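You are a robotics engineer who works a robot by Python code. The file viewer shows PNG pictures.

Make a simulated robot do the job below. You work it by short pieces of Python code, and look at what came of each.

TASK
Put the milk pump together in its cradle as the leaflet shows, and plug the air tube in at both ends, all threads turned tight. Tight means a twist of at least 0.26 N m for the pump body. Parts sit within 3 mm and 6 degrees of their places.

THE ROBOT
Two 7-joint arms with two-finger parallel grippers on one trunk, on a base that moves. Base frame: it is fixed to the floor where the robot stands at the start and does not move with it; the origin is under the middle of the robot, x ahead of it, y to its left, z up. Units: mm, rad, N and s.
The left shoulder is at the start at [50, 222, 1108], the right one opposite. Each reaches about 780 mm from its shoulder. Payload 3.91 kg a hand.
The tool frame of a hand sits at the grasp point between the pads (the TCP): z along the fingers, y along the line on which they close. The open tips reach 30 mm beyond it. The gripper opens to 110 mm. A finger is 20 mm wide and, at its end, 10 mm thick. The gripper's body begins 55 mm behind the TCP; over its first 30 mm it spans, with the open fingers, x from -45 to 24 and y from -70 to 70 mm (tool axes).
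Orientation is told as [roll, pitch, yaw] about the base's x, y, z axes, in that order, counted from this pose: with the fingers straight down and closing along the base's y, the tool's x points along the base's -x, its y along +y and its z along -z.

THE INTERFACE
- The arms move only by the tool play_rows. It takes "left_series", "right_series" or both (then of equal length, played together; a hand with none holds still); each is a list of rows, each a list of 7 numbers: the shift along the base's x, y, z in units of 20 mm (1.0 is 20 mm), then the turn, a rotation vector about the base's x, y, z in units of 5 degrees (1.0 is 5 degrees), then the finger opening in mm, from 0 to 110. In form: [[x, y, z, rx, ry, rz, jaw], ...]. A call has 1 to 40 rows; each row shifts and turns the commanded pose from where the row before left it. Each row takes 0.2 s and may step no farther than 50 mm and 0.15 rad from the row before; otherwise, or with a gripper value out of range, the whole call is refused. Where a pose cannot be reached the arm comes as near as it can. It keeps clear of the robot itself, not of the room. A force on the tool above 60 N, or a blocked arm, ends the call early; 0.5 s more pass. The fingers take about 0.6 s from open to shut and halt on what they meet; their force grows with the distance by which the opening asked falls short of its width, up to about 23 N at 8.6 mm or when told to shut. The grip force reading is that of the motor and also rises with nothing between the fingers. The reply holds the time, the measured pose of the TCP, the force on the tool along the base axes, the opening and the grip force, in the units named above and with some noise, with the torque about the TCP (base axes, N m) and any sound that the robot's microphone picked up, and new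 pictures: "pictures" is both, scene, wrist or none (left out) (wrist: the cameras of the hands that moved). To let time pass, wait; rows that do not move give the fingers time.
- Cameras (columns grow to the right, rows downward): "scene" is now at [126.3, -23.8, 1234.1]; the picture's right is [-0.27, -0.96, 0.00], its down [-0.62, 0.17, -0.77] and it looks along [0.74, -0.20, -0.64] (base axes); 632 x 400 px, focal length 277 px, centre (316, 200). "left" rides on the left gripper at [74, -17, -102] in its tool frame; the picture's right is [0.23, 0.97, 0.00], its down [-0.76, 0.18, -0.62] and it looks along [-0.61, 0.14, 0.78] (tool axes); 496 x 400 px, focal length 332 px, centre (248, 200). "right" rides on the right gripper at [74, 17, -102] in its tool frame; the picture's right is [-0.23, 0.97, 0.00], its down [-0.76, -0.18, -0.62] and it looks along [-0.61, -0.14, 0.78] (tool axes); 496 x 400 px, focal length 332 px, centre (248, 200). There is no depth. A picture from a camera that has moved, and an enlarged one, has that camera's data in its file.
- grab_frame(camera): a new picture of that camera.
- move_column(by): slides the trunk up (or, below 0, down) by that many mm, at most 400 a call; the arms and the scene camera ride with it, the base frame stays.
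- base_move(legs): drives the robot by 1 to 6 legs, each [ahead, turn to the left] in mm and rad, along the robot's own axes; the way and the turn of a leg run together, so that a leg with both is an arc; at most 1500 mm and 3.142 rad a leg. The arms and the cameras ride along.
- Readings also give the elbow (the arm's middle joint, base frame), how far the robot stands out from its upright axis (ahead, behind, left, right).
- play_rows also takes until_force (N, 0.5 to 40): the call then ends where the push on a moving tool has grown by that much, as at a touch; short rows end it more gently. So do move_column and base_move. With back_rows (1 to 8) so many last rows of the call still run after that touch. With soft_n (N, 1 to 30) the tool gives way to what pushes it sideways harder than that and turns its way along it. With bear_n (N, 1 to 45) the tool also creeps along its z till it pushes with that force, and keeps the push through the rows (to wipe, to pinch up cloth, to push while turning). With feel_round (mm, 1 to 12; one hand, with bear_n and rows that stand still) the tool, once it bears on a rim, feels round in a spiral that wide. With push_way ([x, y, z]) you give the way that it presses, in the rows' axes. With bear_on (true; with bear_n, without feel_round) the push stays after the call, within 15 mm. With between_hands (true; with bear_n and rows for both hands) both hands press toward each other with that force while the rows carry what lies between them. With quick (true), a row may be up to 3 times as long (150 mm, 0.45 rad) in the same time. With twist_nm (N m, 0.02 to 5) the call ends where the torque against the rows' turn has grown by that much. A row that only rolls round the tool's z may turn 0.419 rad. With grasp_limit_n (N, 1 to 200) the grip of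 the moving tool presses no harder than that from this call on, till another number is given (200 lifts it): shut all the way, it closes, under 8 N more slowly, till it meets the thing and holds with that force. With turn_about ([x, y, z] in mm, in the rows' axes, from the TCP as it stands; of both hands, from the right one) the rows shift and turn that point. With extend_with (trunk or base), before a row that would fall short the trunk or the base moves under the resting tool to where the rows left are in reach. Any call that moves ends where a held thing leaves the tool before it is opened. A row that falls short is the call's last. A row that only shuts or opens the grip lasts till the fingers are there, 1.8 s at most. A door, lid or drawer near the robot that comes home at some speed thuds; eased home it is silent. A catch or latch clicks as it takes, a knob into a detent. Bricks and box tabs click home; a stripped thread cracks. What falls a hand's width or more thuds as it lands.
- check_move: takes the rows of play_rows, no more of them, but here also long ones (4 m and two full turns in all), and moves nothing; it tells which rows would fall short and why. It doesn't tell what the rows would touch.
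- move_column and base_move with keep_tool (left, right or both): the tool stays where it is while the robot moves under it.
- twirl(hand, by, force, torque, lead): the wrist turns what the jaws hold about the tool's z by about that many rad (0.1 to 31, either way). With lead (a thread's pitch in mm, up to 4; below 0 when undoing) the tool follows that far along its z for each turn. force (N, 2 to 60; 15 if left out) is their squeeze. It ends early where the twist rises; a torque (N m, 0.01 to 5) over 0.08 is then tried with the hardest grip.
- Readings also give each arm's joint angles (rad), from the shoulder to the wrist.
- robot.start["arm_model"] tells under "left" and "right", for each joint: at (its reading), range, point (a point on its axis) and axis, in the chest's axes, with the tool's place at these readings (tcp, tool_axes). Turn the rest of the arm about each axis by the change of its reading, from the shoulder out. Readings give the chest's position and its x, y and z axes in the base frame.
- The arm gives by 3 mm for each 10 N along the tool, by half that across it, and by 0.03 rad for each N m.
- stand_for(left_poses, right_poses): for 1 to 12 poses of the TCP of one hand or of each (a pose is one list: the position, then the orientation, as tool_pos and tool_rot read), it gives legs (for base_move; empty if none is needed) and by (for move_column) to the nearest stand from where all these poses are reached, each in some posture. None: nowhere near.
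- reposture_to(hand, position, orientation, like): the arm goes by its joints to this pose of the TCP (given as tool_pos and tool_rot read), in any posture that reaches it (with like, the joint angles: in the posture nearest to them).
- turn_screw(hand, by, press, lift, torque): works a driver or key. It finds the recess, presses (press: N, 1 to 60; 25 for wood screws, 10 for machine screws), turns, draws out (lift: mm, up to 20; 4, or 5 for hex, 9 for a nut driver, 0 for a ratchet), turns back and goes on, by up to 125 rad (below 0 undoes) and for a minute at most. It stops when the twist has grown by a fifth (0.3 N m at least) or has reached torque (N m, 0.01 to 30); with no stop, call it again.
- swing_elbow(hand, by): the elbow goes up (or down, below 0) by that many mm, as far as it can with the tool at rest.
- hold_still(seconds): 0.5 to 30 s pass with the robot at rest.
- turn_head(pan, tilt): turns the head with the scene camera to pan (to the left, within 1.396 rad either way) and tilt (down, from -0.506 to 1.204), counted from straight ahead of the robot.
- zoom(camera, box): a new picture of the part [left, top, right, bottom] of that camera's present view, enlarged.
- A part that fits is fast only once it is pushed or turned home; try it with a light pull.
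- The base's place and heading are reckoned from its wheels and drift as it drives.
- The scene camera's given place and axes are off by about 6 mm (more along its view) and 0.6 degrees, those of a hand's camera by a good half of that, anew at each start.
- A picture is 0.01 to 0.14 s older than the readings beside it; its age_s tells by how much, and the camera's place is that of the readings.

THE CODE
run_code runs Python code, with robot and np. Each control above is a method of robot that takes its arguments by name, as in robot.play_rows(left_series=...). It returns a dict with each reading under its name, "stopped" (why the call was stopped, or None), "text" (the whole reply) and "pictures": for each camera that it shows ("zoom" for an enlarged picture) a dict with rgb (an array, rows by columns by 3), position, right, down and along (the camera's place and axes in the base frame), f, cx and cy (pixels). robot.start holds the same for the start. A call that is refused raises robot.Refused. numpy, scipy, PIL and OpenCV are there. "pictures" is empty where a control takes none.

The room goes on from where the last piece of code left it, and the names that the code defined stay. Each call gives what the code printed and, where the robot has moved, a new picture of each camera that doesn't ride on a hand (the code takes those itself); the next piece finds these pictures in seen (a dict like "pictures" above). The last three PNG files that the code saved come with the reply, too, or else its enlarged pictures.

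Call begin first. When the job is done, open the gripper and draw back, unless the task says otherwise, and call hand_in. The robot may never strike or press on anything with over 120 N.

Request:
begin()

```text
The code runs in /workdir/runs/start0.
clock: 0.0
left_tool_pos: [332.5, 78.2, 1115.0]
left_tool_rot: [0.0, -0.001, 0.003]
left_contact_force: [-0.5, -0.5, -0.3]
left_wrist_torque: [-0.02, -0.03, 0.01]
left_finger_gap: 109.9
left_grasp_force: 0.1
left_joint angles: [1.815, 0.466, -1.148, 1.902, 1.981, -1.981, 1.573]
left_elbow: [314.4, 339.9, 1181.3]
right_tool_pos: [324.8, -240.9, 1143.1]
right_tool_rot: [-0.001, 0.0, -0.002]
right_contact_force: [-0.4, 0.5, 0.5]
right_wrist_torque: [0.02, 0.02, 0.01]
right_finger_gap: 110.1
right_grasp_force: 0.0
right_joint angles: [-0.257, 2.283, 0.78, 1.977, -0.775, 1.628, -2.332]
right_elbow: [114.0, -438.8, 1302.7]
trunk travel left (down, up): [-350.0, 132.0]
robot x, y, heading: [-2.7, -1.4, -0.003]
stands out: [387.0, 293.0, 405.0, 512.0]
chest position: [0.7, -0.8, 1107.3]
chest axes: [[1.0, 0.0, 0.0], [0.0, 1.0, 0.0], [0.0, 0.0, 1.0]]
head pan, tilt: [-0.269, 0.696]
at 0 s; pictures: scene
```

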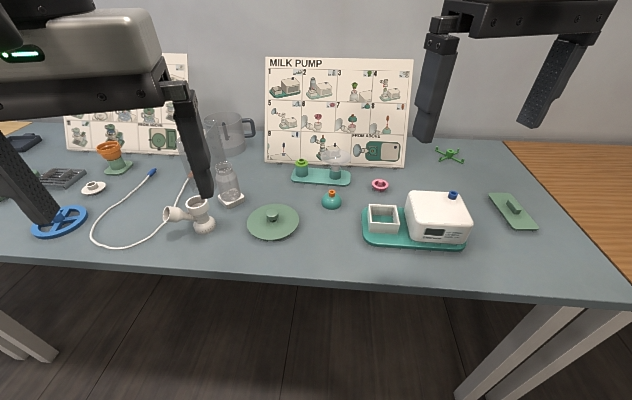

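```python
from PIL import Image
print(robot.start.keys())
print(robot.start['arm_model'])
def save(p,name):
    Image.fromarray(p['rgb']).save(name)
r=robot.zoom(camera='scene',box=[255,50,425,175]); save(r['pictures']['zoom'],'a.png'); print(r['text'])
r=robot.zoom(camera='scene',box=[280,140,500,270]); save(r['pictures']['zoom'],'b.png')
r=robot.zoom(camera='scene',box=[80,130,310,270]); save(r['pictures']['zoom'],'c.png')
print({k:v for k,v in r['pictures']['zoom'].items() if k!='rgb'}, r['pictures']['zoom']['rgb'].shape)
```

```text
dict_keys(['stopped', 'text', 'clock', 'left_tool_pos', 'left_tool_rot', 'left_contact_force', 'left_wrist_torque', 'left_finger_gap', 'left_grasp_force', 'left_joint angles', 'left_elbow', 'right_tool_pos', 'right_tool_rot', 'right_contact_force', 'right_wrist_torque', 'right_finger_gap', 'right_grasp_force', 'right_joint angles', 'right_elbow', 'trunk travel left (down, up)', 'robot x, y, heading', 'stands out', 'chest position', 'chest axes', 'head pan, tilt', 'pictures', 'arm_model'])
{'left': {'at': [1.81479, 0.46565, -1.14912, 1.90241, 1.98112, -1.9806, 1.57202], 'range': [[-1.15192, 2.96706], [-0.40143, 2.56563], [-2.56563, 2.56563], [0.03491, 2.51327], [-2.86234, 2.86234], [-2.00713, 2.00713], [-3.00197, 3.00197]], 'point': [[50.0, 157.8, 0.0], [50.0, 222.2, 0.0], [127.4, 262.3, 19.3], [314.0, 339.5, 74.1], [332.4, 258.2, 118.2], [332.4, 78.6, 196.3], [332.4, 78.6, 141.3]], 'axis': [[0.0, -1.0, 0.0], [-0.2415, 0.0, 0.9704], [-0.8671, -0.449, -0.2158], [0.3987, -0.3657, -0.841], [-0.0001, 0.917, -0.3989], [-1.0, 0.0, 0.0003], [0.0003, 0.0004, 1.0]], 'slides': [False, False, False, False, False, False, False], 'tcp': [332.3, 78.6, 6.3], 'tool_axes': [[-1.0, -0.0012, 0.0003], [-0.0012, 1.0, -0.0004], [-0.0003, -0.0004, -1.0]]}, 'right':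 {'at': [-0.25587, 2.28307, 0.77964, 1.97746, -0.77562, 1.62752, -2.33263], 'range': [[-1.15192, 2.96706], [-0.40143, 2.56563], [-2.56563, 2.56563], [0.03491, 2.51327], [-2.86234, 2.86234], [-2.00713, 2.00713], [-3.00197, 3.00197]], 'point': [[50.0, -157.8, 0.0], [50.0, -222.2, 0.0], [64.8, -289.8, 56.4], [115.7, -438.3, 194.9], [188.8, -382.1, 214.4], [324.0, -240.8, 225.7], [324.0, -240.8, 170.7]], 'axis': [[0.0, -1.0, 0.0], [-0.9675, 0.0, 0.253], [0.1654, -0.7569, 0.6323], [-0.5439, 0.4648, 0.6986], [0.6902, 0.7214, 0.0574], [-0.7225, 0.6913, -0.0005], [0.0008, 0.0002, -1.0]], 'slides': [False, False, False, False, False, False, False], 'tcp': [324.1, -240.8, 35.7], 'tool_axes': [[-1.0, 0.0015, -0.0008], [0.0015, 1.0, 0.0002], [0.0008, 0.0002, -1.0]]}}
3.20 times; it has an f, cx and cy of its own
{'position': array([ 126.3,  -23.8, 1234.1]), 'right': array([-0.2654, -0.9641,  0.    ]), 'down': array([-0.6189,  0.1704, -0.7667]), 'along': array([ 0.7392, -0.2035, -0.642 ]), 'f': 761.2, 'cx': 648.5, 'cy': 200.0, 'age_s': 0.051} (400, 632, 3)
at 0 s; pictures: a.png, b.png, c.png
```

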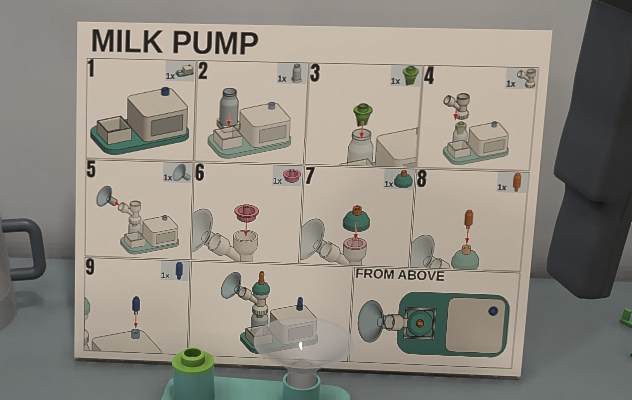

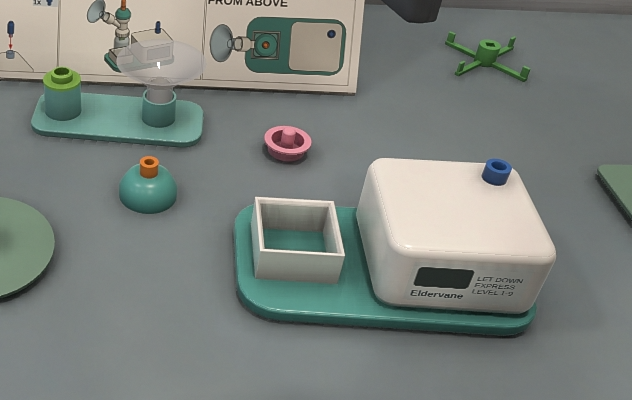

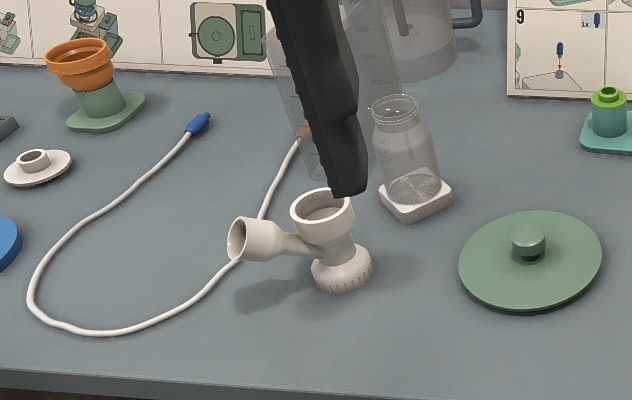

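```python
def zoomsave(cam,box,name,scale=2):
    r=robot.zoom(camera=cam,box=box); p=r['pictures']['zoom']
    im=Image.fromarray(p['rgb'])
    if scale!=1: im=im.resize((im.width*scale,im.height*scale),Image.LANCZOS)
    im.save(name); return p
zoomsave('scene',[262,64,345,134],'a.png')
zoomsave('scene',[332,64,415,134],'b.png')
zoomsave('scene',[300,125,410,170],'c.png')
```

```text
at 0 s; pictures: a.png, b.png, c.png
```

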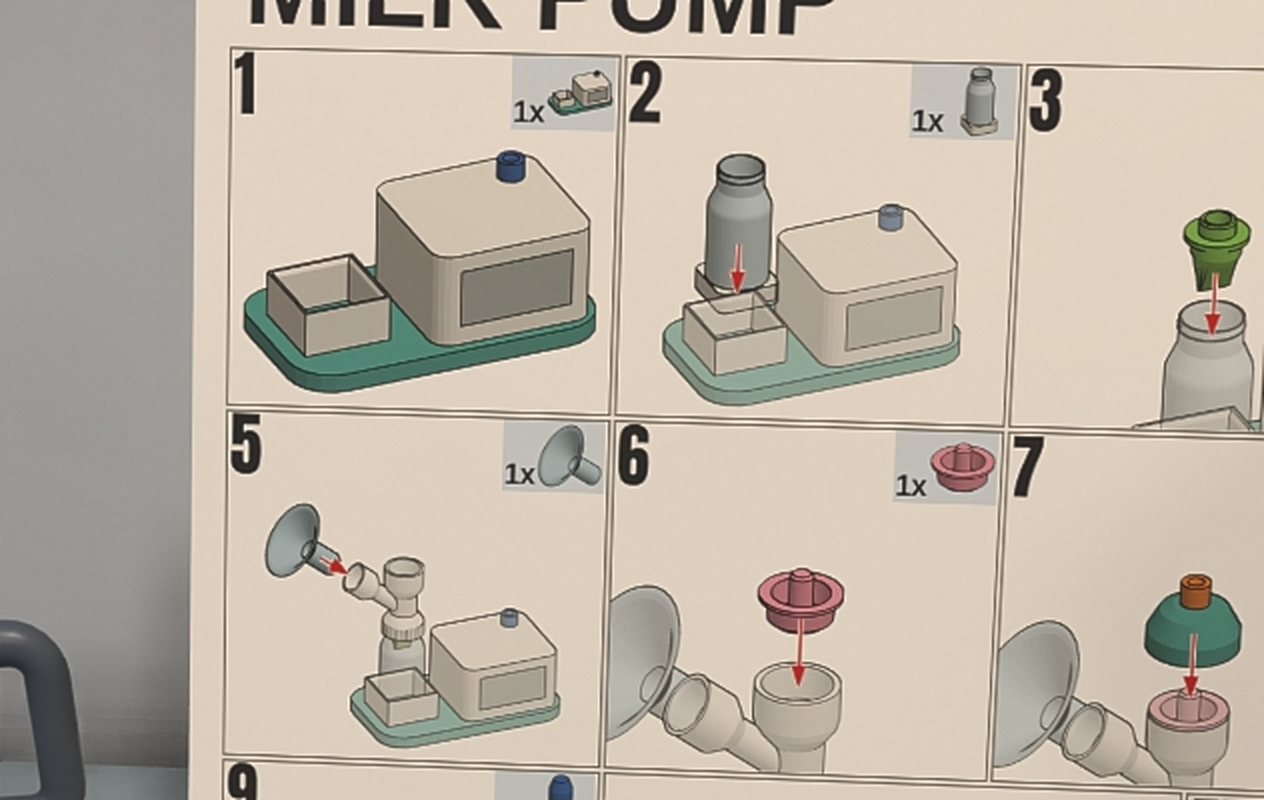

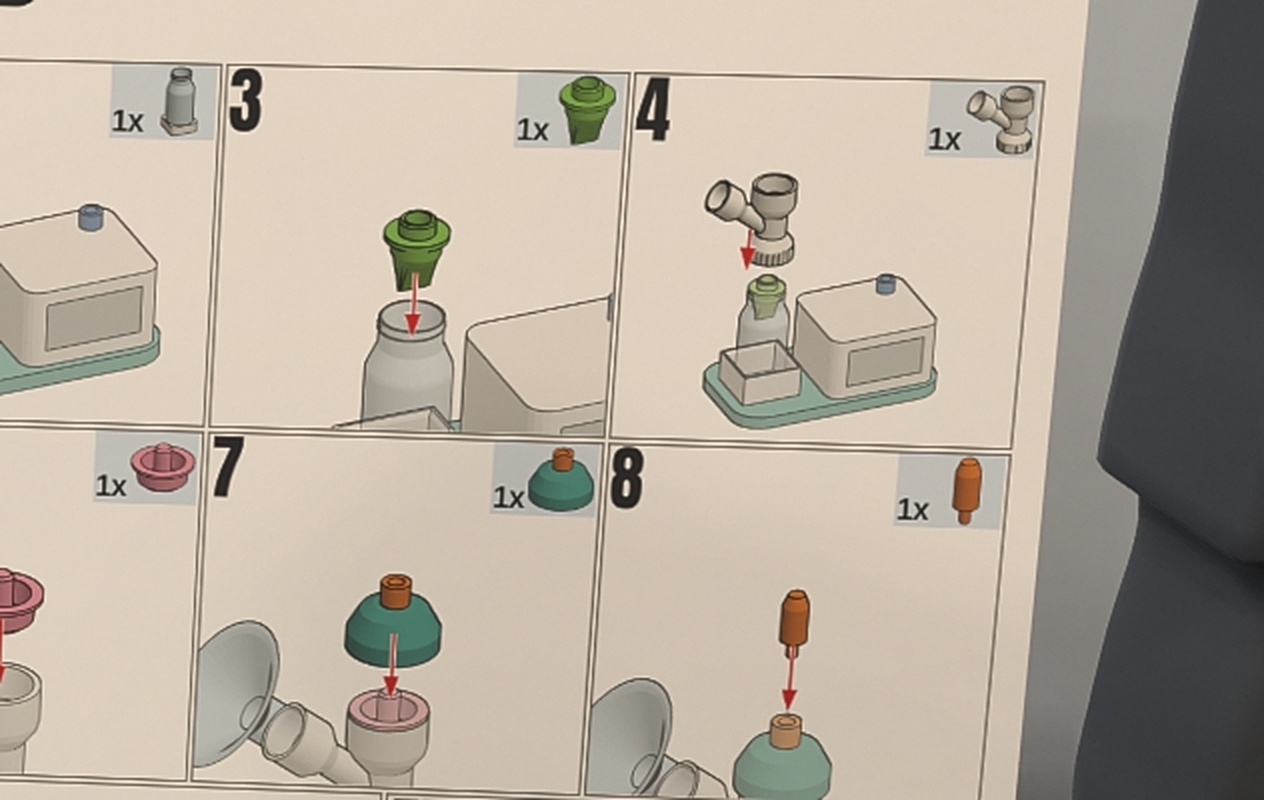

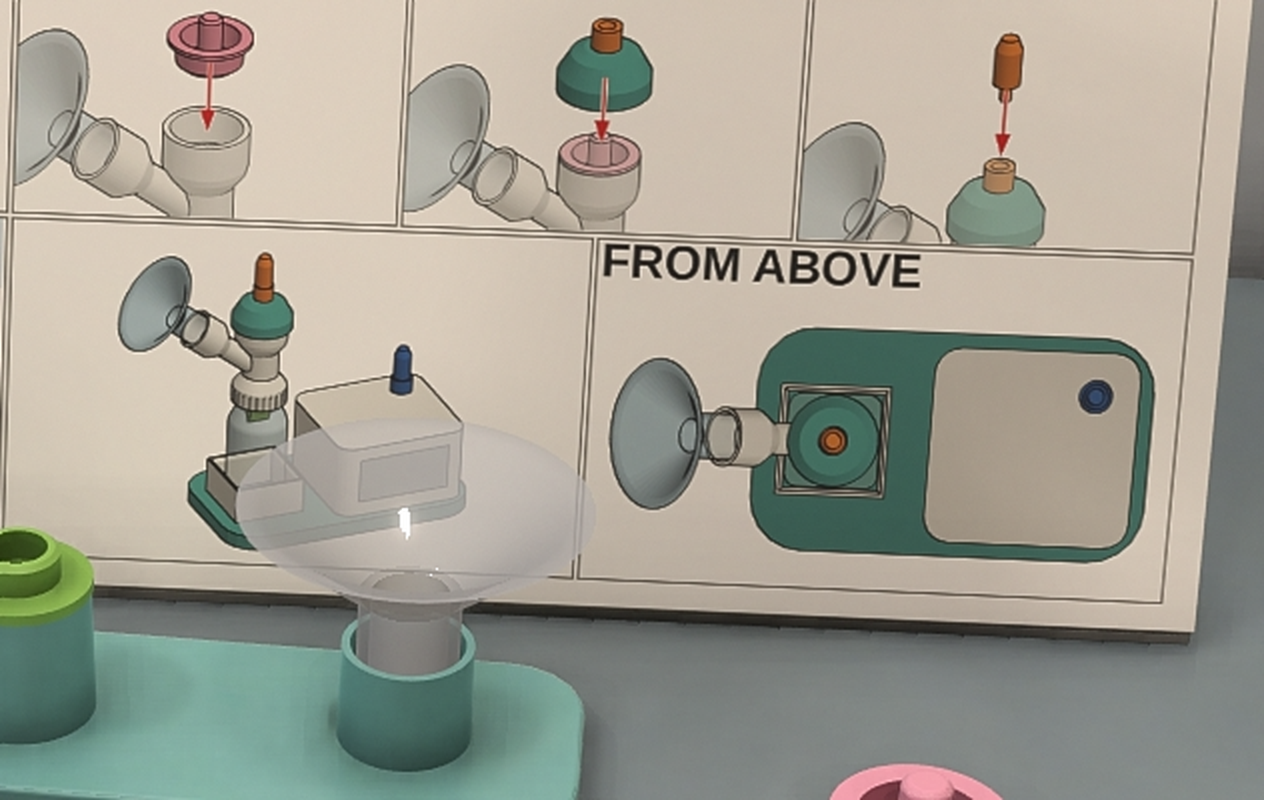

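```python
def grab(cam,name=None,scale=2):
    r=robot.grab_frame(camera=cam); p=r['pictures'][cam]
    if name:
        im=Image.fromarray(p['rgb']); im=im.resize((im.width*scale,im.height*scale),Image.LANCZOS); im.save(name)
    return p
pl0=grab('left','a.png'); pr0=grab('right','b.png'); ps0=grab('scene','c.png')
for p in (pl0,pr0,ps0): print({k:v for k,v in p.items() if k!='rgb'})
```

```text
{'position': array([ 258.1,   61.4, 1215.1]), 'right': array([-2.283e-01,  9.736e-01,  1.000e-04]), 'down': array([0.7613, 0.1785, 0.6234]), 'along': array([ 0.6069,  0.1423, -0.7819]), 'f': 332.4, 'cx': 248.0, 'cy': 200.0, 'age_s': 0.037}
{'position': array([ 249.2, -222.5, 1245.4]), 'right': array([2.276e-01, 9.738e-01, 4.000e-04]), 'down': array([ 0.7616, -0.1783,  0.6231]), 'along': array([ 0.6068, -0.1415, -0.7822]), 'f': 332.4, 'cx': 248.0, 'cy': 200.0, 'age_s': 0.025}
{'position': array([ 126.3,  -23.8, 1234.1]), 'right': array([-0.2654, -0.9641,  0.    ]), 'down': array([-0.6189,  0.1704, -0.7667]), 'along': array([ 0.7392, -0.2035, -0.642 ]), 'f': 277.0, 'cx': 316.0, 'cy': 200.0, 'age_s': 0.051}
at 0 s; pictures: a.png, b.png, c.png
```

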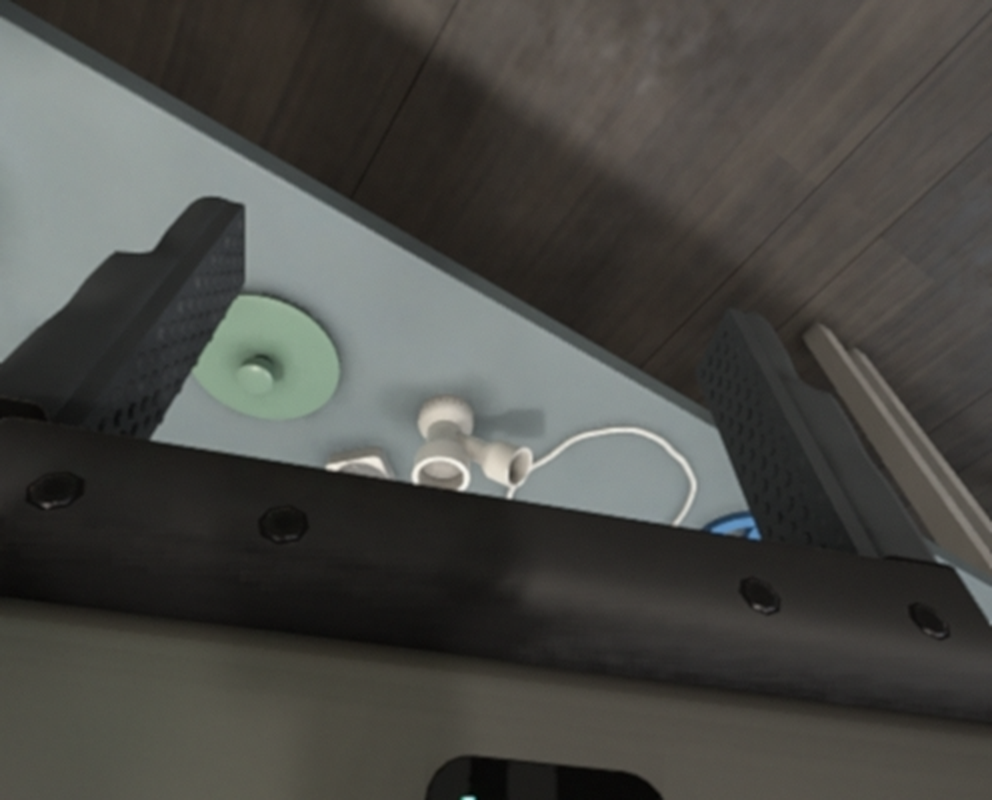

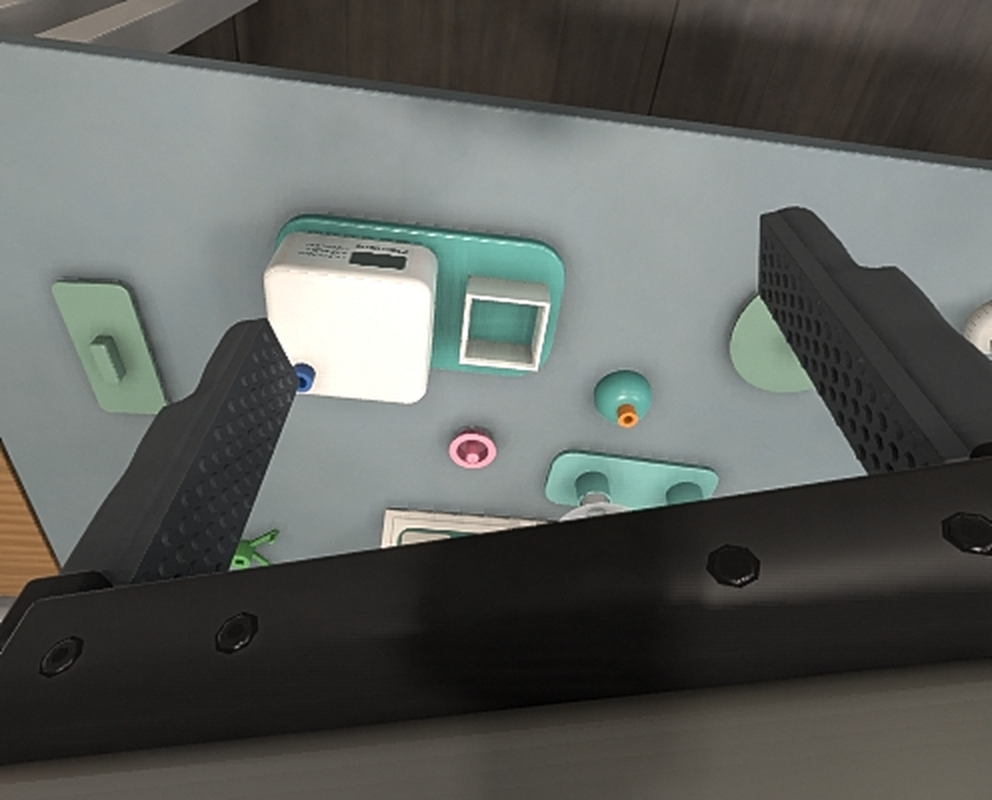

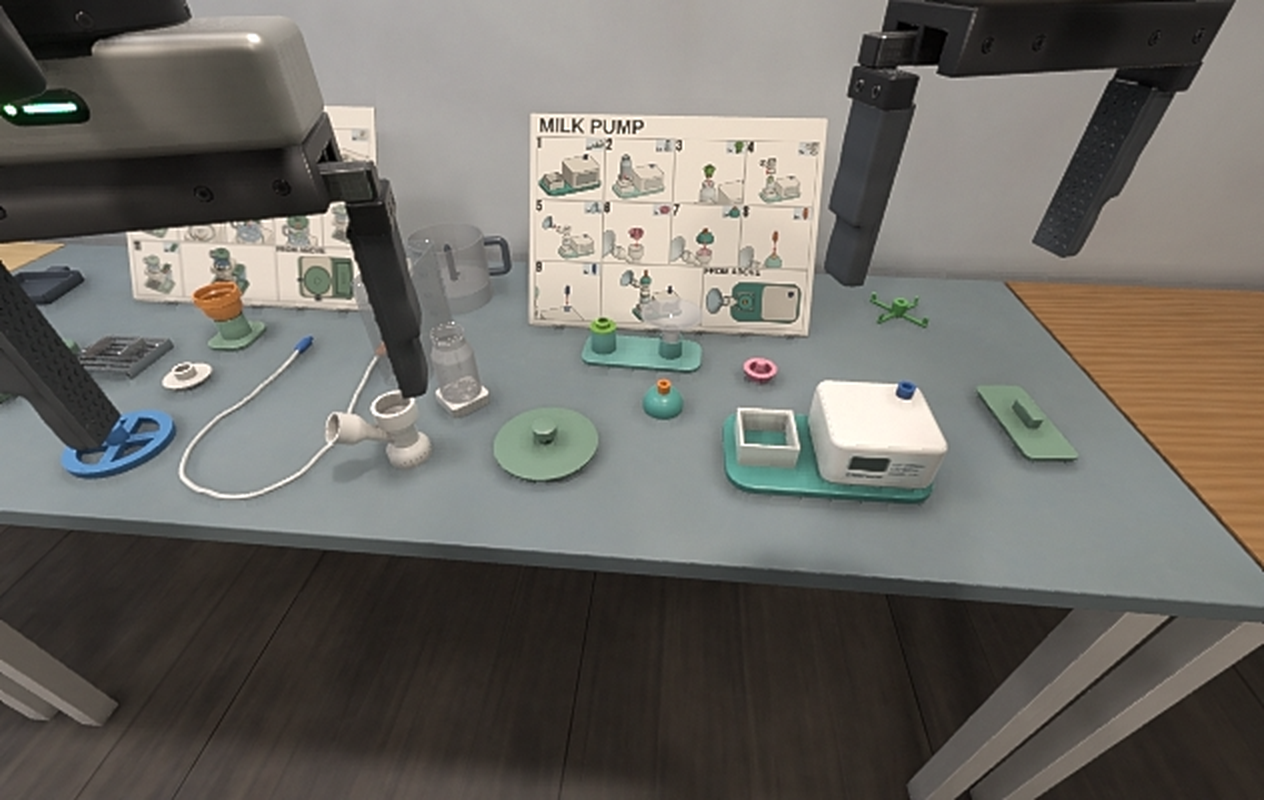

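```python
from scipy.spatial.transform import Rotation as Rot
np.set_printoptions(precision=3,suppress=True,linewidth=160)
def ray(p,u,v):
    d=p['along']+p['right']*(u-p['cx'])/p['f']+p['down']*(v-p['cy'])/p['f']
    return np.array(p['position'],float),d/np.linalg.norm(d)
def tri(*obs):
    A=np.zeros((3,3));b=np.zeros(3);rs=[]
    for p,u,v in obs:
        o,d=ray(p,u,v);M=np.eye(3)-np.outer(d,d);A+=M;b+=M@o;rs.append((o,M))
    x=np.linalg.solve(A,b)
    return x,[round(float(np.linalg.norm(M@(x-o))),1) for o,M in rs]
def onz(p,u,v,z):
    o,d=ray(p,u,v);return o+d*(z-o[2])/d[2]
def proj(p,X):
    X=np.asarray(X,float)-p['position'];z=X@p['along']
    return np.stack([p['cx']+p['f']*(X@p['right'])/z,p['cy']+p['f']*(X@p['down'])/z],-1)
print('orange',tri((ps0,663/2,384/2),(pr0,628/2,418/2)))
print('blue',tri((ps0,906/2,386/2),(pr0,301/2,378/2)))
print('knob',tri((ps0,544/2,428/2),(pl0,256/2,377/2)))
print('pink',tri((ps0,760/2,366/2),(pr0,472/2,452/2)))
print('bodytop',tri((ps0,394/2,405/2),(pl0,441/2,474/2)))
print('green plate corner',tri((ps0,1077/2,459/2),(pr0,54/2,280/2)))
print('cradle corners',tri((ps0,737/2,408/2),(pr0,540/2,370/2)),tri((ps0,795/2,410/2),(pr0,459/2,364/2)),tri((ps0,801/2,444/2),(pr0,467/2,297/2)),tri((ps0,737/2,441/2),(pr0,550/2,303/2)))
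```

```text
orange (array([ 618.155, -197.058,  824.391]), [0.9, 0.9])
blue (array([ 484.403, -415.865,  877.381]), [0.8, 0.8])
knob (array([597.031, -49.27 , 805.69 ]), [1.2, 1.2])
pink (array([ 640.468, -336.518,  807.96 ]), [1.1, 1.1])
bodytop (array([618.331, 101.155, 855.762]), [2.0, 2.0])
green plate corner (array([ 407.43 , -604.925,  794.79 ]), [2.3, 2.3])
cradle corners (array([ 545.015, -258.351,  834.362]), [2.0, 2.0]) (array([ 523.344, -316.713,  836.651]), [2.7, 2.7]) (array([ 469.257, -295.159,  839.666]), [1.1, 1.1]) (array([ 493.895, -238.902,  832.67 ]), [1.6, 1.6])
at 0 s; pictures: none, as the robot has not moved
```

```python
for n,(u,v) in dict(edgeL=(0,512),edgeM=(632,553),edgeR=(1264,597),blueplug=(304,345),orplug=(381,352),tubeloop=(182,470),tubeloop2=(230,497),bottle=(462,405),body=(409,456),leafL=(529,328),leafR=(809,336),standL=(603,355),standR=(671,360),bowl=(460,300),leaf2R=(362,310),legR=(915,790),).items():
    print(n,onz(ps0,u/2,v/2,790))
R0=np.array([[-1,0,0],[0,1,0],[0,0,-1]],float)
def rpy2R(rpy): return Rot.from_euler('xyz',rpy).as_matrix()@R0
def R2rpy(R): return Rot.from_matrix(R@R0.T).as_euler('xyz')
S={}
def upd(r):
    for k,v in r.items():
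        if k not in('pictures',): S[k]=v
    return r
upd(robot.start)
def pose(h): return np.array(S[h+'_tool_pos'],float),rpy2R(S[h+'_tool_rot'])
print(pose('left'))
print(robot.check_move(left_series=[[0,10,2,0,0,0,110]])['text'])
```

```text
edgeL [637.18  494.849 790.   ]
edgeM [ 421.906 -105.177  790.   ]
edgeR [ 231.351 -627.214  790.   ]
blueplug [877.953 251.18  790.   ]
orplug [830.806 144.821 790.   ]
tubeloop [653.165 337.517 790.   ]
tubeloop2 [597.391 277.085 790.   ]
bottle [684.098  40.449 790.   ]
body [609.884 100.758 790.   ]
leafL [837.849 -61.794 790.   ]
leafR [ 708.803 -450.071  790.   ]
standL [ 741.722 -151.635  790.   ]
standR [ 705.573 -238.546  790.   ]
bowl [949.332  33.577 790.   ]
leaf2R [958.025 181.053 790.   ]
legR [ 189.412 -240.276  790.   ]
(array([ 332.5,   78.2, 1115. ]), array([[-1.   , -0.003,  0.001],
       [-0.003,  1.   ,  0.   ],
       [-0.001,  0.   , -1.   ]]))
every row is in reach
at 0 s; pictures: scene
```

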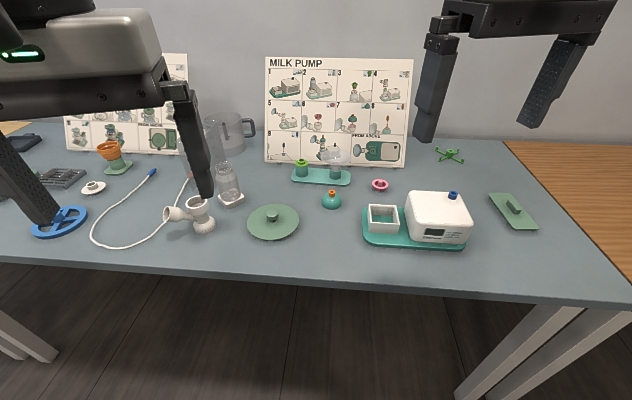

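```python
JAW={'left':110,'right':110}
def mkrows(dp,drot,jaw,step=30,astep=0.12,n=None):
    if n is None: n=int(max(1,np.ceil(np.linalg.norm(dp)/step),np.ceil(np.linalg.norm(drot)/astep)))
    return [list(map(float,list(np.asarray(dp)/n/20)+list(np.degrees(np.asarray(drot)/n)/5)+[jaw])) for _ in range(n)]
def brief(h,r=None):
    print(h,'pos',np.array(S[h+'_tool_pos']),'rot',np.array(S[h+'_tool_rot']),'F',np.array(S[h+'_contact_force']),'T',np.array(S[h+'_wrist_torque']),'gap',S[h+'_finger_gap'],'grip',S[h+'_grasp_force'],'stop',S.get('stopped'))
KEYS=('clock','left_','right_','trunk travel','robot x','stands out','chest','head pan')
def extra(r):
    t=[l for l in r['text'].split('\n') if not l.startswith(KEYS)]
    if t: print('  >>',' | '.join(t))
def play(h,rows,quiet=False,**kw):
    r=None
    for i in range(0,len(rows),40):
        r=upd(robot.play_rows(**{h+'_series':rows[i:i+40]},**kw)); extra(r)
        if r['stopped']: break
    JAW[h]=rows[-1][6]
    if not quiet: brief(h)
    return r
def delta(h,pos=None,R=None):
    p,Rc=pose(h)
    dp=np.zeros(3) if pos is None else np.asarray(pos,float)-p
    dr=np.zeros(3) if R is None else Rot.from_matrix(R@Rc.T).as_rotvec()
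    return dp,dr
def goto(h,pos=None,R=None,jaw=None,step=30,astep=0.12,check=True,**kw):
    dp,dr=delta(h,pos,R); jaw=JAW[h] if jaw is None else jaw
    if check and (np.linalg.norm(dp)>30 or np.linalg.norm(dr)>0.1):
        t=robot.check_move(**{h+'_series':mkrows(dp,dr,jaw,n=10)})['text']
        if 'every row is in reach' not in t: raise RuntimeError(t)
    return play(h,mkrows(dp,dr,jaw,step,astep),**kw)
def rel(h,dp=(0,0,0),dr=(0,0,0),jaw=None,step=30,astep=0.12,n=None,**kw):
    jaw=JAW[h] if jaw is None else jaw
    return play(h,mkrows(np.array(dp,float),np.array(dr,float),jaw,step,astep,n),**kw)
def grip(h,jaw,**kw): return play(h,[[0,0,0,0,0,0,jaw]]*2,**kw)
r=goto('left',[330,330,1180]); print(r['text'])
print(onz(ps0,915/2,790/2,0),onz(ps0,110/2,715/2,0))
r=upd(robot.turn_head(pan=0.15,tilt=0.6)); ps1=r['pictures']['scene']
zoomsave('scene',[150,90,450,280],'a.png')
```

```text
>> left joints allow a turn about the tool's z of: [3.665, -2.269]
left pos [ 328.6  330.7 1178.6] rot [-0.003  0.003  0.   ] F [ 0.5 -0.4  0. ] T [-0.01  0.03  0.  ] gap 109.9 grip 0.0 stop None
clock: 2.3
left_tool_pos: [328.6, 330.7, 1178.6]
left_tool_rot: [-0.003, 0.003, 0.0]
left_contact_force: [0.5, -0.4, 0.0]
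left_wrist_torque: [-0.01, 0.03, 0.0]
left_finger_gap: 109.9
left_grasp_force: 0.0
left_joint angles: [2.684, 1.119, -2.03, 1.794, 2.159, -2.012, 0.7]
left_elbow: [118.5, 481.1, 1234.1]
right_tool_pos: [324.9, -240.9, 1143.1]
right_tool_rot: [-0.001, -0.001, -0.002]
right_contact_force: [0.1, -0.1, 0.4]
right_wrist_torque: [0.03, 0.02, 0.02]
right_finger_gap: 110.1
right_grasp_force: 0.0
right_joint angles: [-0.255, 2.283, 0.78, 1.977, -0.775, 1.628, -2.334]
right_elbow: [114.0, -438.8, 1302.7]
left joints allow a turn about the tool's z of: [3.665, -2.269]
trunk travel left (down, up): [-350.0, 132.0]
robot x, y, heading: [-2.7, -1.4, -0.003]
stands out: [377.0, 293.0, 551.0, 512.0]
chest position: [0.8, -0.9, 1107.2]
chest axes: [[1.0, 0.0, -0.0001], [0.0, 1.0, 0.0001], [0.0001, -0.0001, 1.0]]
head pan, tilt: [-0.269, 0.696]
[ 301.68 -625.36   -0.  ] [856.004 894.156   0.   ]
at 4 s; pictures: scene, a.png
```

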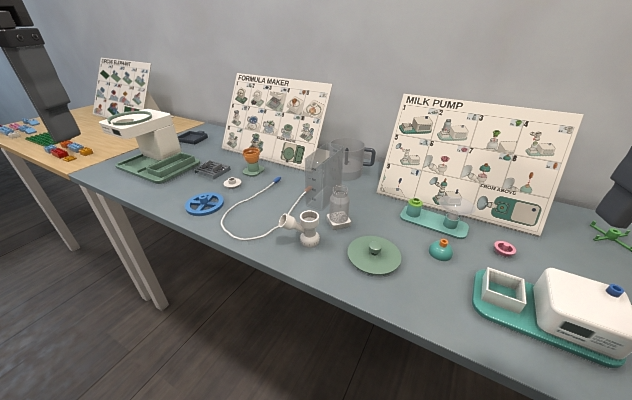

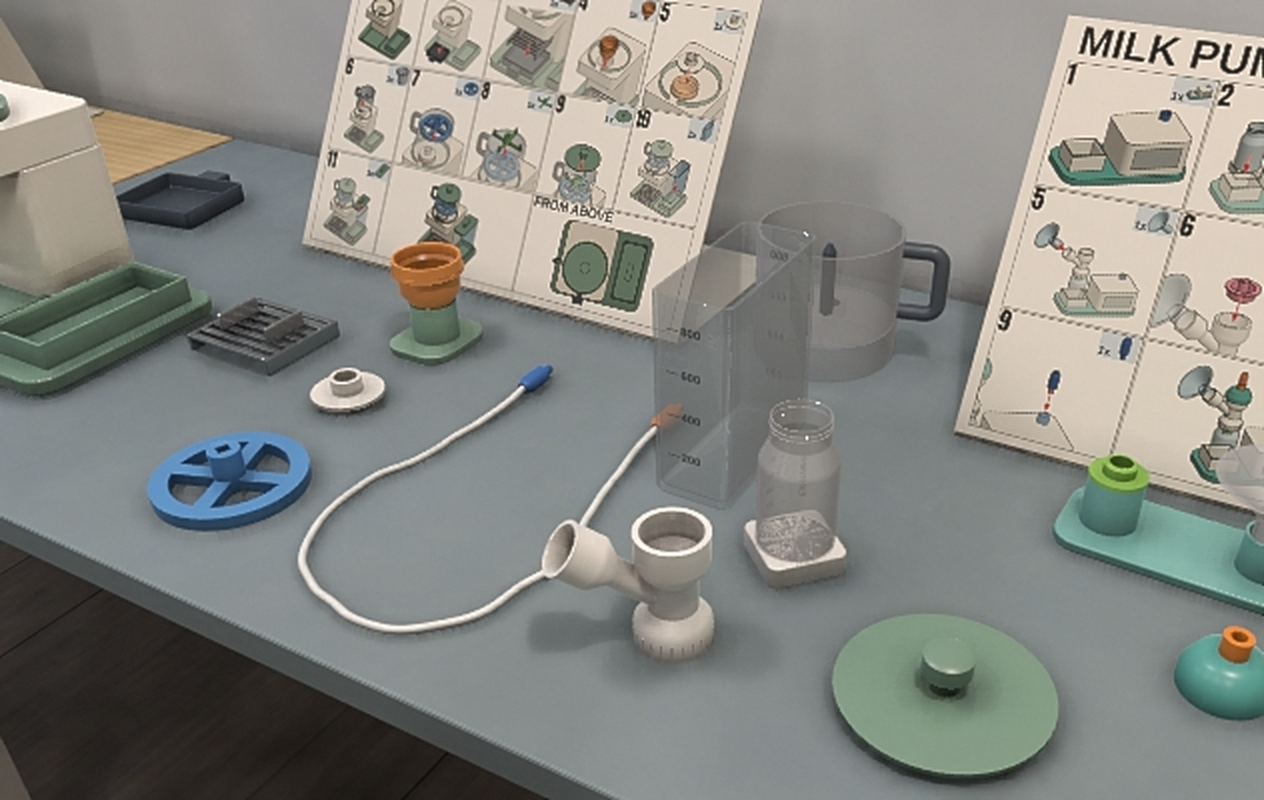

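```python
r=upd(robot.base_move(legs=[[0,0.42],[190,0],[0,-0.42-0.344]])); print(r['text'])
r=upd(robot.turn_head(pan=0.0,tilt=0.75)); ps2=r['pictures']['scene']
ps2=grab('scene','a.png')
```

```text
clock: 8.5
left_tool_pos: [589.7, 268.4, 1177.7]
left_tool_rot: [0.001, 0.001, -0.358]
left_contact_force: [-0.2, 0.0, -0.3]
left_wrist_torque: [0.02, 0.03, -0.02]
left_finger_gap: 109.9
left_grasp_force: 0.1
left_joint angles: [2.681, 1.117, -2.025, 1.798, 2.159, -2.012, 0.705]
left_elbow: [453.2, 483.2, 1234.1]
right_tool_pos: [386.4, -263.0, 1143.4]
right_tool_rot: [-0.002, 0.0, -0.36]
right_contact_force: [-0.1, 0.1, -0.4]
right_wrist_torque: [0.01, -0.02, 0.03]
right_finger_gap: 110.1
right_grasp_force: 0.1
right_joint angles: [-0.255, 2.283, 0.78, 1.977, -0.775, 1.627, -2.332]
right_elbow: [123.0, -374.5, 1303.6]
trunk travel left (down, up): [-350.0, 133.0]
robot x, y, heading: [166.9, 76.7, -0.36]
stands out: [377.0, 293.0, 551.0, 512.0]
chest position: [167.0, 75.4, 1107.5]
chest axes: [[0.9362, -0.3513, 0.0001], [0.3513, 0.9362, -0.0001], [0.0, 0.0001, 1.0]]
head pan, tilt: [0.15, 0.602]
at 10 s; pictures: scene, a.png
```

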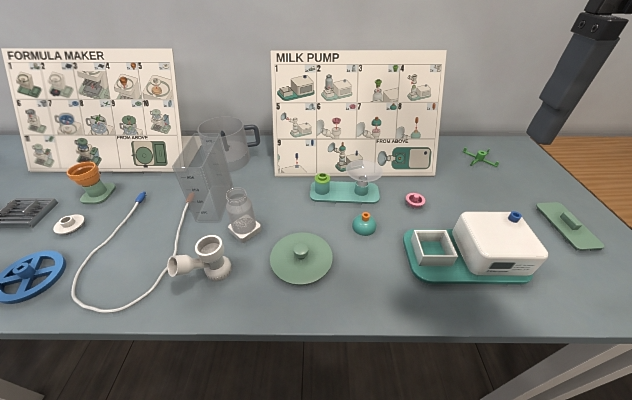

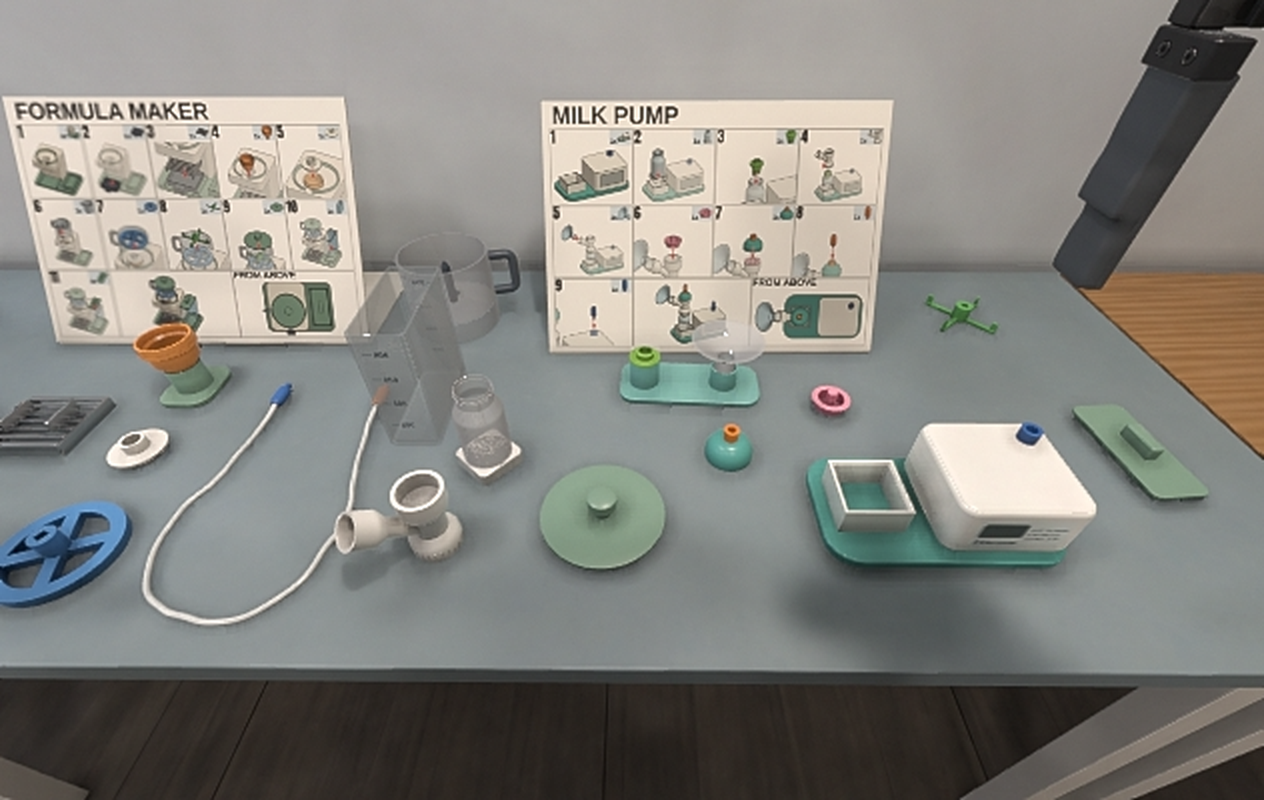

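```python
H0=-0.35
def Rz(a): return Rot.from_rotvec([0,0,a]).as_matrix()
U=Rz(H0)[:,0];V=Rz(H0)[:,1];Z=np.array([0,0,1.])
def uv(u,v,z): return u*U+v*V+z*Z
def touv(p): return np.array([p@U,p@V,p[2]])
def down(yaw,pitch=0,roll=0): return rpy2R([roll,pitch,yaw])
for n,(u,v,z) in dict(orange=(732,427,824),blue=(1031,428,877),valve=(645,351,830),pink=(831,397,808),bottletop=(473,389,880),body=(418,488,860),blueplug=(282,394,795),orplug=(380,394,795)).items():
    x=onz(ps2,u/2,v/2,z);print(n,x,touv(x))
r=goto('right',uv(520,-80,1010),down(H0))
p=grab('right','a.png')
```

```text
orange [ 619.204 -202.767  824.   ] [651.192  21.85  824.   ]
blue [ 481.762 -419.129  877.   ] [ 596.272 -228.523  877.   ]
valve [ 759.853 -162.875  830.   ] [769.634 107.552 830.   ]
pink [ 635.099 -338.145  808.   ] [712.543 -99.87  808.   ]
bottletop [703.467  34.767 880.   ] [648.896 273.877 880.   ]
body [618.48   97.105 860.   ] [547.686 303.293 860.   ]
blueplug [874.195 244.944 795.   ] [737.204 529.853 795.   ]
orplug [834.212 138.278 795.   ] [736.221 415.944 795.   ]
  >> right joints allow a turn about the tool's z of: [5.236, -0.873]
right pos [ 462.6 -253.7 1009.9] rot [-0.002  0.001 -0.352] F [ 0.5 -0.2 -0.4] T [-0.01  0.03 -0.01] gap 110.1 grip 0.0 stop None
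at 11 s; pictures: scene, a.png
```

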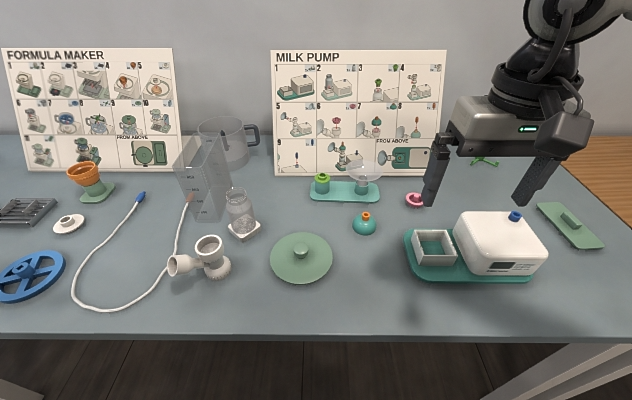

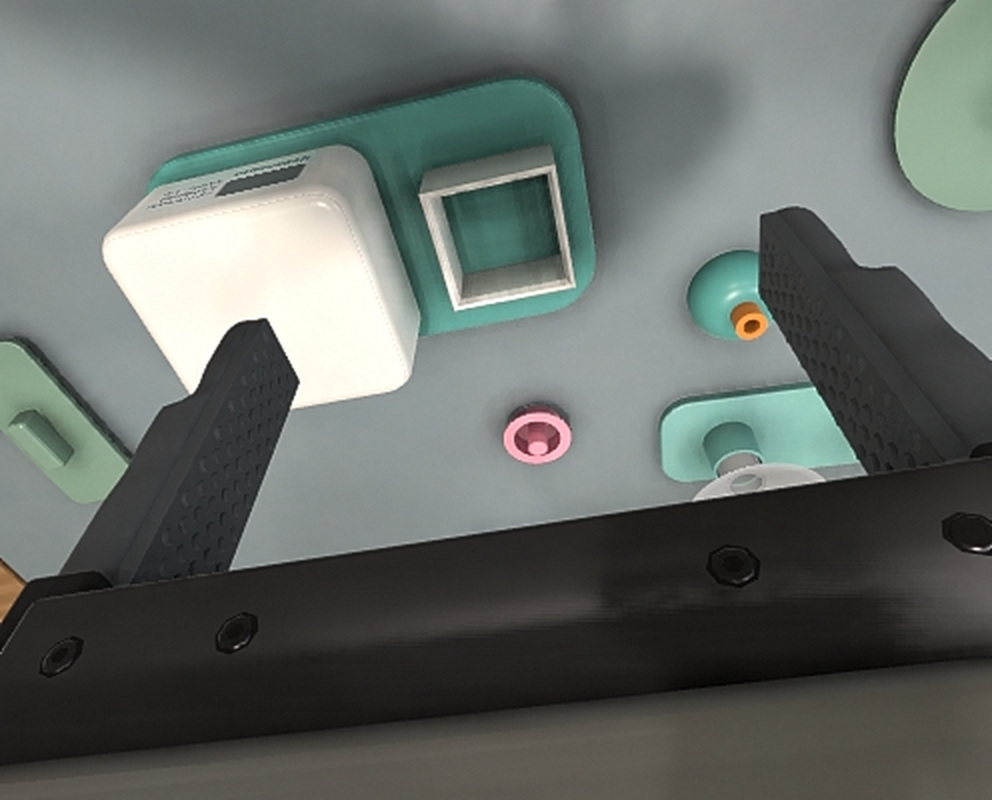

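```python
import cv2
print('leaflet top',[touv(tri((ps0,a/2,b/2),(ps2,c/2,d/2))[0]) for a,b,c,d in [(529,114,541,101),(827,119,893,100)]])
print('tank top',[ (touv(tri((ps1,150+a/4.213,90+b/4.213),(ps2,c/2,d/2))[0]),tri((ps1,150+a/4.213,90+b/4.213),(ps2,c/2,d/2))[1]) for a,b,c,d in [(655,290,346,338),(725,305,402,335),(815,232,444,268),(750,222,393,272)]])
FE={'orange':np.array([619,-201,820.]),'blue':np.array([482,-418,872.]),'pink':np.array([636,-338,805.]),'valve':np.array([755,-162,828.])}
def zoomat(cam,X,p=None,half=42):
    if p is None: p=grab(cam)
    u,v=proj(p,X);Hh,W=p['rgb'].shape[:2]
    if not(0<u<W and 0<v<Hh): return None
    hv=half*Hh/W
    u=np.clip(u,half,W-half);v=np.clip(v,hv+0.5,Hh-hv-0.5)
    return robot.zoom(camera=cam,box=[int(u-half),int(v-hv),int(u+half),int(v+hv)])['pictures']['zoom']
VIEWS={'left':[],'right':[],'scene':[]}
def view(cam,names):
    upd(robot.hold_still(seconds=0.5))
    p=grab(cam);d={'full':p,'pose':pose(cam) if cam!='scene' else None}
    for n in names:
        z=zoomat(cam,FE[n],p)
        if z is not None:d[n]=z
    VIEWS[cam].append(d);return d
def sheet(ps,name,cols=4,w=310):
    ims=[Image.fromarray(p['rgb'] if isinstance(p,dict) else p) for p in ps]
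    h=int(w*ims[0].height/ims[0].width);rows=(len(ims)+cols-1)//cols
    out=Image.new('RGB',(w*cols,h*rows))
    for i,im in enumerate(ims): out.paste(im.resize((w,h),Image.LANCZOS),((i%cols)*w,(i//cols)*h))
    out.save(name)
names=['orange','blue','pink','valve']
for (u,v,z,yaw,pit,rol) in [(560,-170,1000,0,0,0),(630,20,980,0,0,0),(620,-130,1020,0.75,0,0),(600,-240,1000,0.75,0,0),(640,-60,1010,-0.8,0,0),(640,60,1000,-1.57,0,0),(620,-140,980,-1.57,0,0),(620,-20,1020,-2.3,0,0)]:
    try: goto('right',uv(u,v,z),down(H0+yaw,pit,rol),quiet=True)
    except RuntimeError as e: print(e);continue
    view('right',names)
sheet([d['full'] for d in VIEWS['right']],'a.png')
sheet([d[n] for d in VIEWS['right'] for n in names if n in d],'b.png',cols=6,w=200)
```

```text
leaflet top [array([ 907.939,  219.032, 1057.659]), array([ 931.08 , -167.778, 1052.691])]
tank top [(array([641.503, 369.926, 945.321]), [2.0, 2.0]), (array([638.071, 321.291, 949.607]), [3.4, 3.4]), (array([697.734, 294.217, 977.215]), [4.6, 4.6]), (array([722.365, 349.84 , 961.427]), [2.1, 2.1])]
  >> right joints allow a turn about the tool's z of: [5.76, -0.524]
right hand would fall short: row 8, 9, 10 (row 8: joint 1, 2 at its end (1 is at the shoulder); short by 15.0 mm and 0.0 rad; another posture of the arm reaches the last pose; with extend_with the robot looks for a place from which the rows are in reach)
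right hand would fall short: row 8, 9, 10 (row 8: joint 1, 7 at its end (1 is at the shoulder); short by 5.0 mm and 0.035 rad; another posture of the arm reaches the last pose; with extend_with the robot looks for a place from which the rows are in reach)
right hand would fall short: row 6, 7, 8, 9, 10 (row 6: joint 1, 7 at its end (1 is at the shoulder); short by 3.0 mm and 0.017 rad; another posture of the arm reaches the last pose; with extend_with the robot looks for a place from which the rows are in reach)
  >> right joints allow a turn about the tool's z of: [4.538, -1.396]
right hand would fall short: row 1, 2, 3, 4, 5, 6, 7, 8, 9, 10 (row 1: joint 1, 2 at its end (1 is at the shoulder); short by 12.0 mm and 0.07 rad; another posture of the arm reaches the last pose; with extend_with the robot looks for a place from which the rows are in reach)
  >> right joints allow a turn about the tool's z of: [4.014, -2.094]
right hand would fall short: row 9, 10 (row 9: joint 1, 2 at its end (1 is at the shoulder); short by 6.0 mm and 0.035 rad; another posture of the arm reaches the last pose; with extend_with the robot looks for a place from which the rows are in reach)
at 18 s; pictures: scene, a.png, b.png
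```

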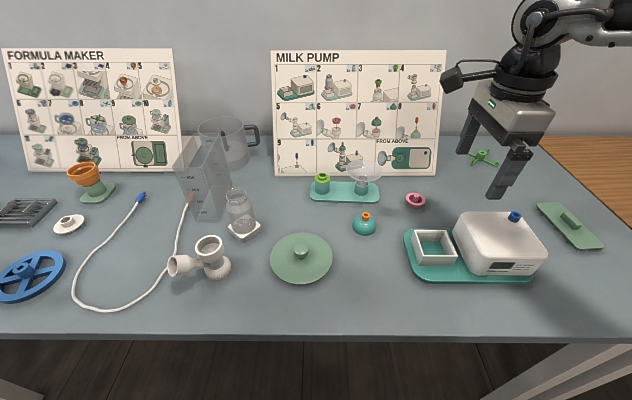

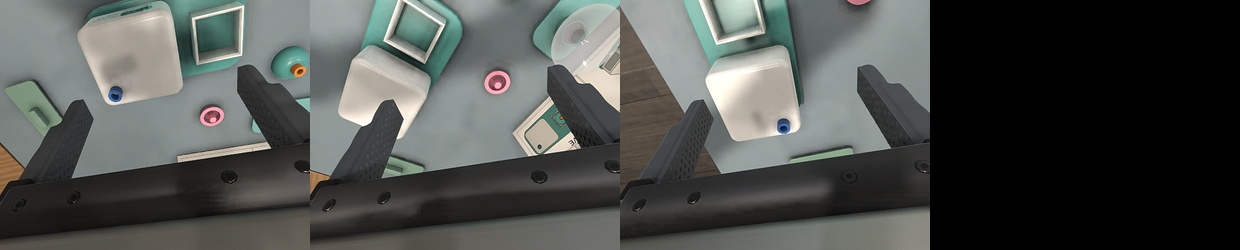

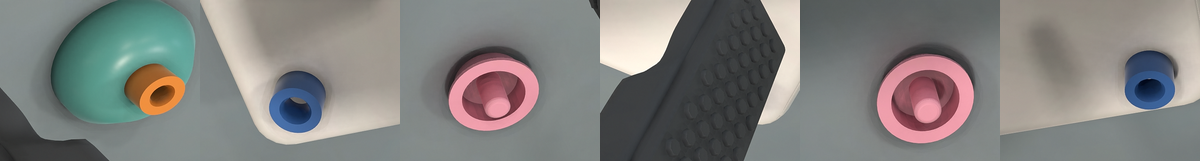

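```python
from scipy.optimize import least_squares
AM=robot.start['arm_model']
def chest():
    return np.array(S['chest position'],float),np.array(S['chest axes'],float).T
def fk_c(h,q,pts=False):
    m=AM[h];Rr=np.eye(3);t=np.zeros(3);P=[]
    for i in range(7):
        a=np.array(m['axis'][i]);a=a/np.linalg.norm(a);pt=np.array(m['point'][i])
        P.append(Rr@pt+t)
        th=q[i]-m['at'][i];K=np.array([[0,-a[2],a[1]],[a[2],0,-a[0]],[-a[1],a[0],0]])
        Ri=np.eye(3)+np.sin(th)*K+(1-np.cos(th))*K@K
        t=Rr@(pt-Ri@pt)+t;Rr=Rr@Ri
    out=(Rr@np.array(m['tcp'])+t,Rr@np.array(m['tool_axes']).T)
    return out+(np.array(P),) if pts else out
def fk(h,q):
    c,Rc=chest();p,R,P=fk_c(h,q,True);return c+Rc@p,Rc@R,c+P@Rc.T
for h in('left','right'):
    p,R,P=fk(h,S[h+'_joint angles']);print(h,S[h+'_joint angles'],p,S[h+'_tool_pos'],R2rpy(R),S[h+'_tool_rot'],P[3],S[h+'_elbow'])
def ik(h,pos,R,q0,w=0.02,dz=0):
    c,Rc=chest();c=c+Z*dz;pc=Rc.T@(np.asarray(pos)-c);Rt=Rc.T@R
    rg=np.array(AM[h]['range']);mid=rg.mean(1);hw=(rg[:,1]-rg[:,0])/2
    def f(q):
        p,Rq=fk_c(h,q)
        return np.r_[(p-pc)/10,Rot.from_matrix(Rq@Rt.T).as_rotvec()*20,w*10*((q-mid)/hw)**3]
    s=least_squares(f,np.clip(q0,rg[:,0]+1e-3,rg[:,1]-1e-3),bounds=(rg[:,0],rg[:,1]),max_nfev=100)
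    q=s.x;e=f(q);marg=np.minimum(q-rg[:,0],rg[:,1]-q)
    return q,np.linalg.norm(e[:3])*10,np.linalg.norm(e[3:6])/20,marg
def iks(h,pos,R,n=20,dz=0,show=True):
    rg=np.array(AM[h]['range']);rng=np.random.default_rng(0);sol=[]
    for i in range(n):
        q,ep,er,m=ik(h,pos,R,rng.uniform(rg[:,0],rg[:,1]),dz=dz)
        if ep<3 and er<0.02 and not any(np.abs(q-s[0]).max()<0.3 for s in sol): sol.append((q,m.min()))
    sol.sort(key=lambda s:-s[1])
    if show:
        for q,m in sol: print('  ',q,'margin %.2f'%m,'elbow',touv(fk(h,q)[2][3])+Z*dz)
    return sol
print('right');iks('right',uv(620,-50,980),down(H0))
print('left');iks('left',uv(620,270,900),down(H0))
print('left at cradle');s=iks('left',uv(572,-88,950),down(H0))
```

```text
left [2.681, 1.117, -2.025, 1.798, 2.159, -2.012, 0.705] [ 591.037  267.439 1177.026] [589.8, 268.1, 1177.7] [ 0.     0.001 -0.36 ] [0.001, 0.001, -0.358] [ 452.614  482.842 1234.162] [452.9, 484.5, 1237.4]
right [-1.016, 2.391, 0.946, 1.534, -1.154, 1.375, -0.963] [ 536.961 -344.202  980.085] [536.2, -344.0, 980.7] [-0.     0.006 -1.922] [0.0, 0.006, -1.921] [ 257.198 -399.983 1217.347] [254.0, -398.7, 1215.8]
right
   [ 1.856  0.638 -1.777  1.548 -1.342  1.543 -2.268] margin 0.46 elbow [ 420.233 -258.307 1173.471]
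   [ 1.831  0.642 -1.741  1.548  1.778 -1.564  0.878] margin 0.44 elbow [ 421.068 -259.23  1167.954]
   [-1.084  2.566  1.061  1.548 -1.154  1.37  -2.326] margin 0.00 elbow [ 412.135 -244.169 1219.497]
   [-1.083  2.566  1.061  1.549  1.989 -1.37   0.816] margin 0.00 elbow [ 412.071 -244.171 1219.624]
left
   [ 1.665  0.585 -1.759  1.565 -1.491  1.435 -2.165] margin 0.57 elbow [ 443.639  495.431 1127.286]
   [ 1.624  0.59  -1.701  1.565  1.616 -1.471  0.979] margin 0.54 elbow [ 443.528  496.644 1117.876]
left at cradle
at 18 s; pictures: none, as the robot has not moved
```

```python
r=upd(robot.turn_head(pan=0.0,tilt=1.2)); p=grab('scene','a.png'); print({k:v for k,v in p.items() if k!='rgb'})
r=upd(robot.turn_head(pan=0.0,tilt=0.75))
for du in (50,90):
    print('du',du)
    print('left at cradle');s=iks('left',uv(572-du,-88,950),down(H0))
    print('right at bottle');s=iks('right',uv(629-du,270,880),down(H0))
```

```text
{'position': array([ 259.,   41., 1196.]), 'right': array([-0.351, -0.936,  0.   ]), 'down': array([-0.872,  0.327, -0.364]), 'along': array([ 0.341, -0.128, -0.931]), 'f': 277.0, 'cx': 316.0, 'cy': 200.0, 'age_s': 0.032}
du 50
left at cradle
right at bottle
   [ 1.507 -0.292 -1.62   0.928  1.541 -1.51   1.213] margin 0.11 elbow [ 459.638    7.696 1088.242]
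   [ 1.546 -0.295 -1.685  0.928 -1.525  1.471 -1.929] margin 0.11 elbow [ 459.797    8.545 1097.779]
du 90
left at cradle
right at bottle
   [ 1.53  -0.236 -1.652  1.153  1.564 -1.489  1.381] margin 0.17 elbow [ 465.234   -8.156 1093.68 ]
   [ 1.572 -0.241 -1.707  1.152 -1.514  1.446 -1.762] margin 0.16 elbow [ 465.148   -6.915 1104.532]
at 20 s; pictures: scene, a.png
```

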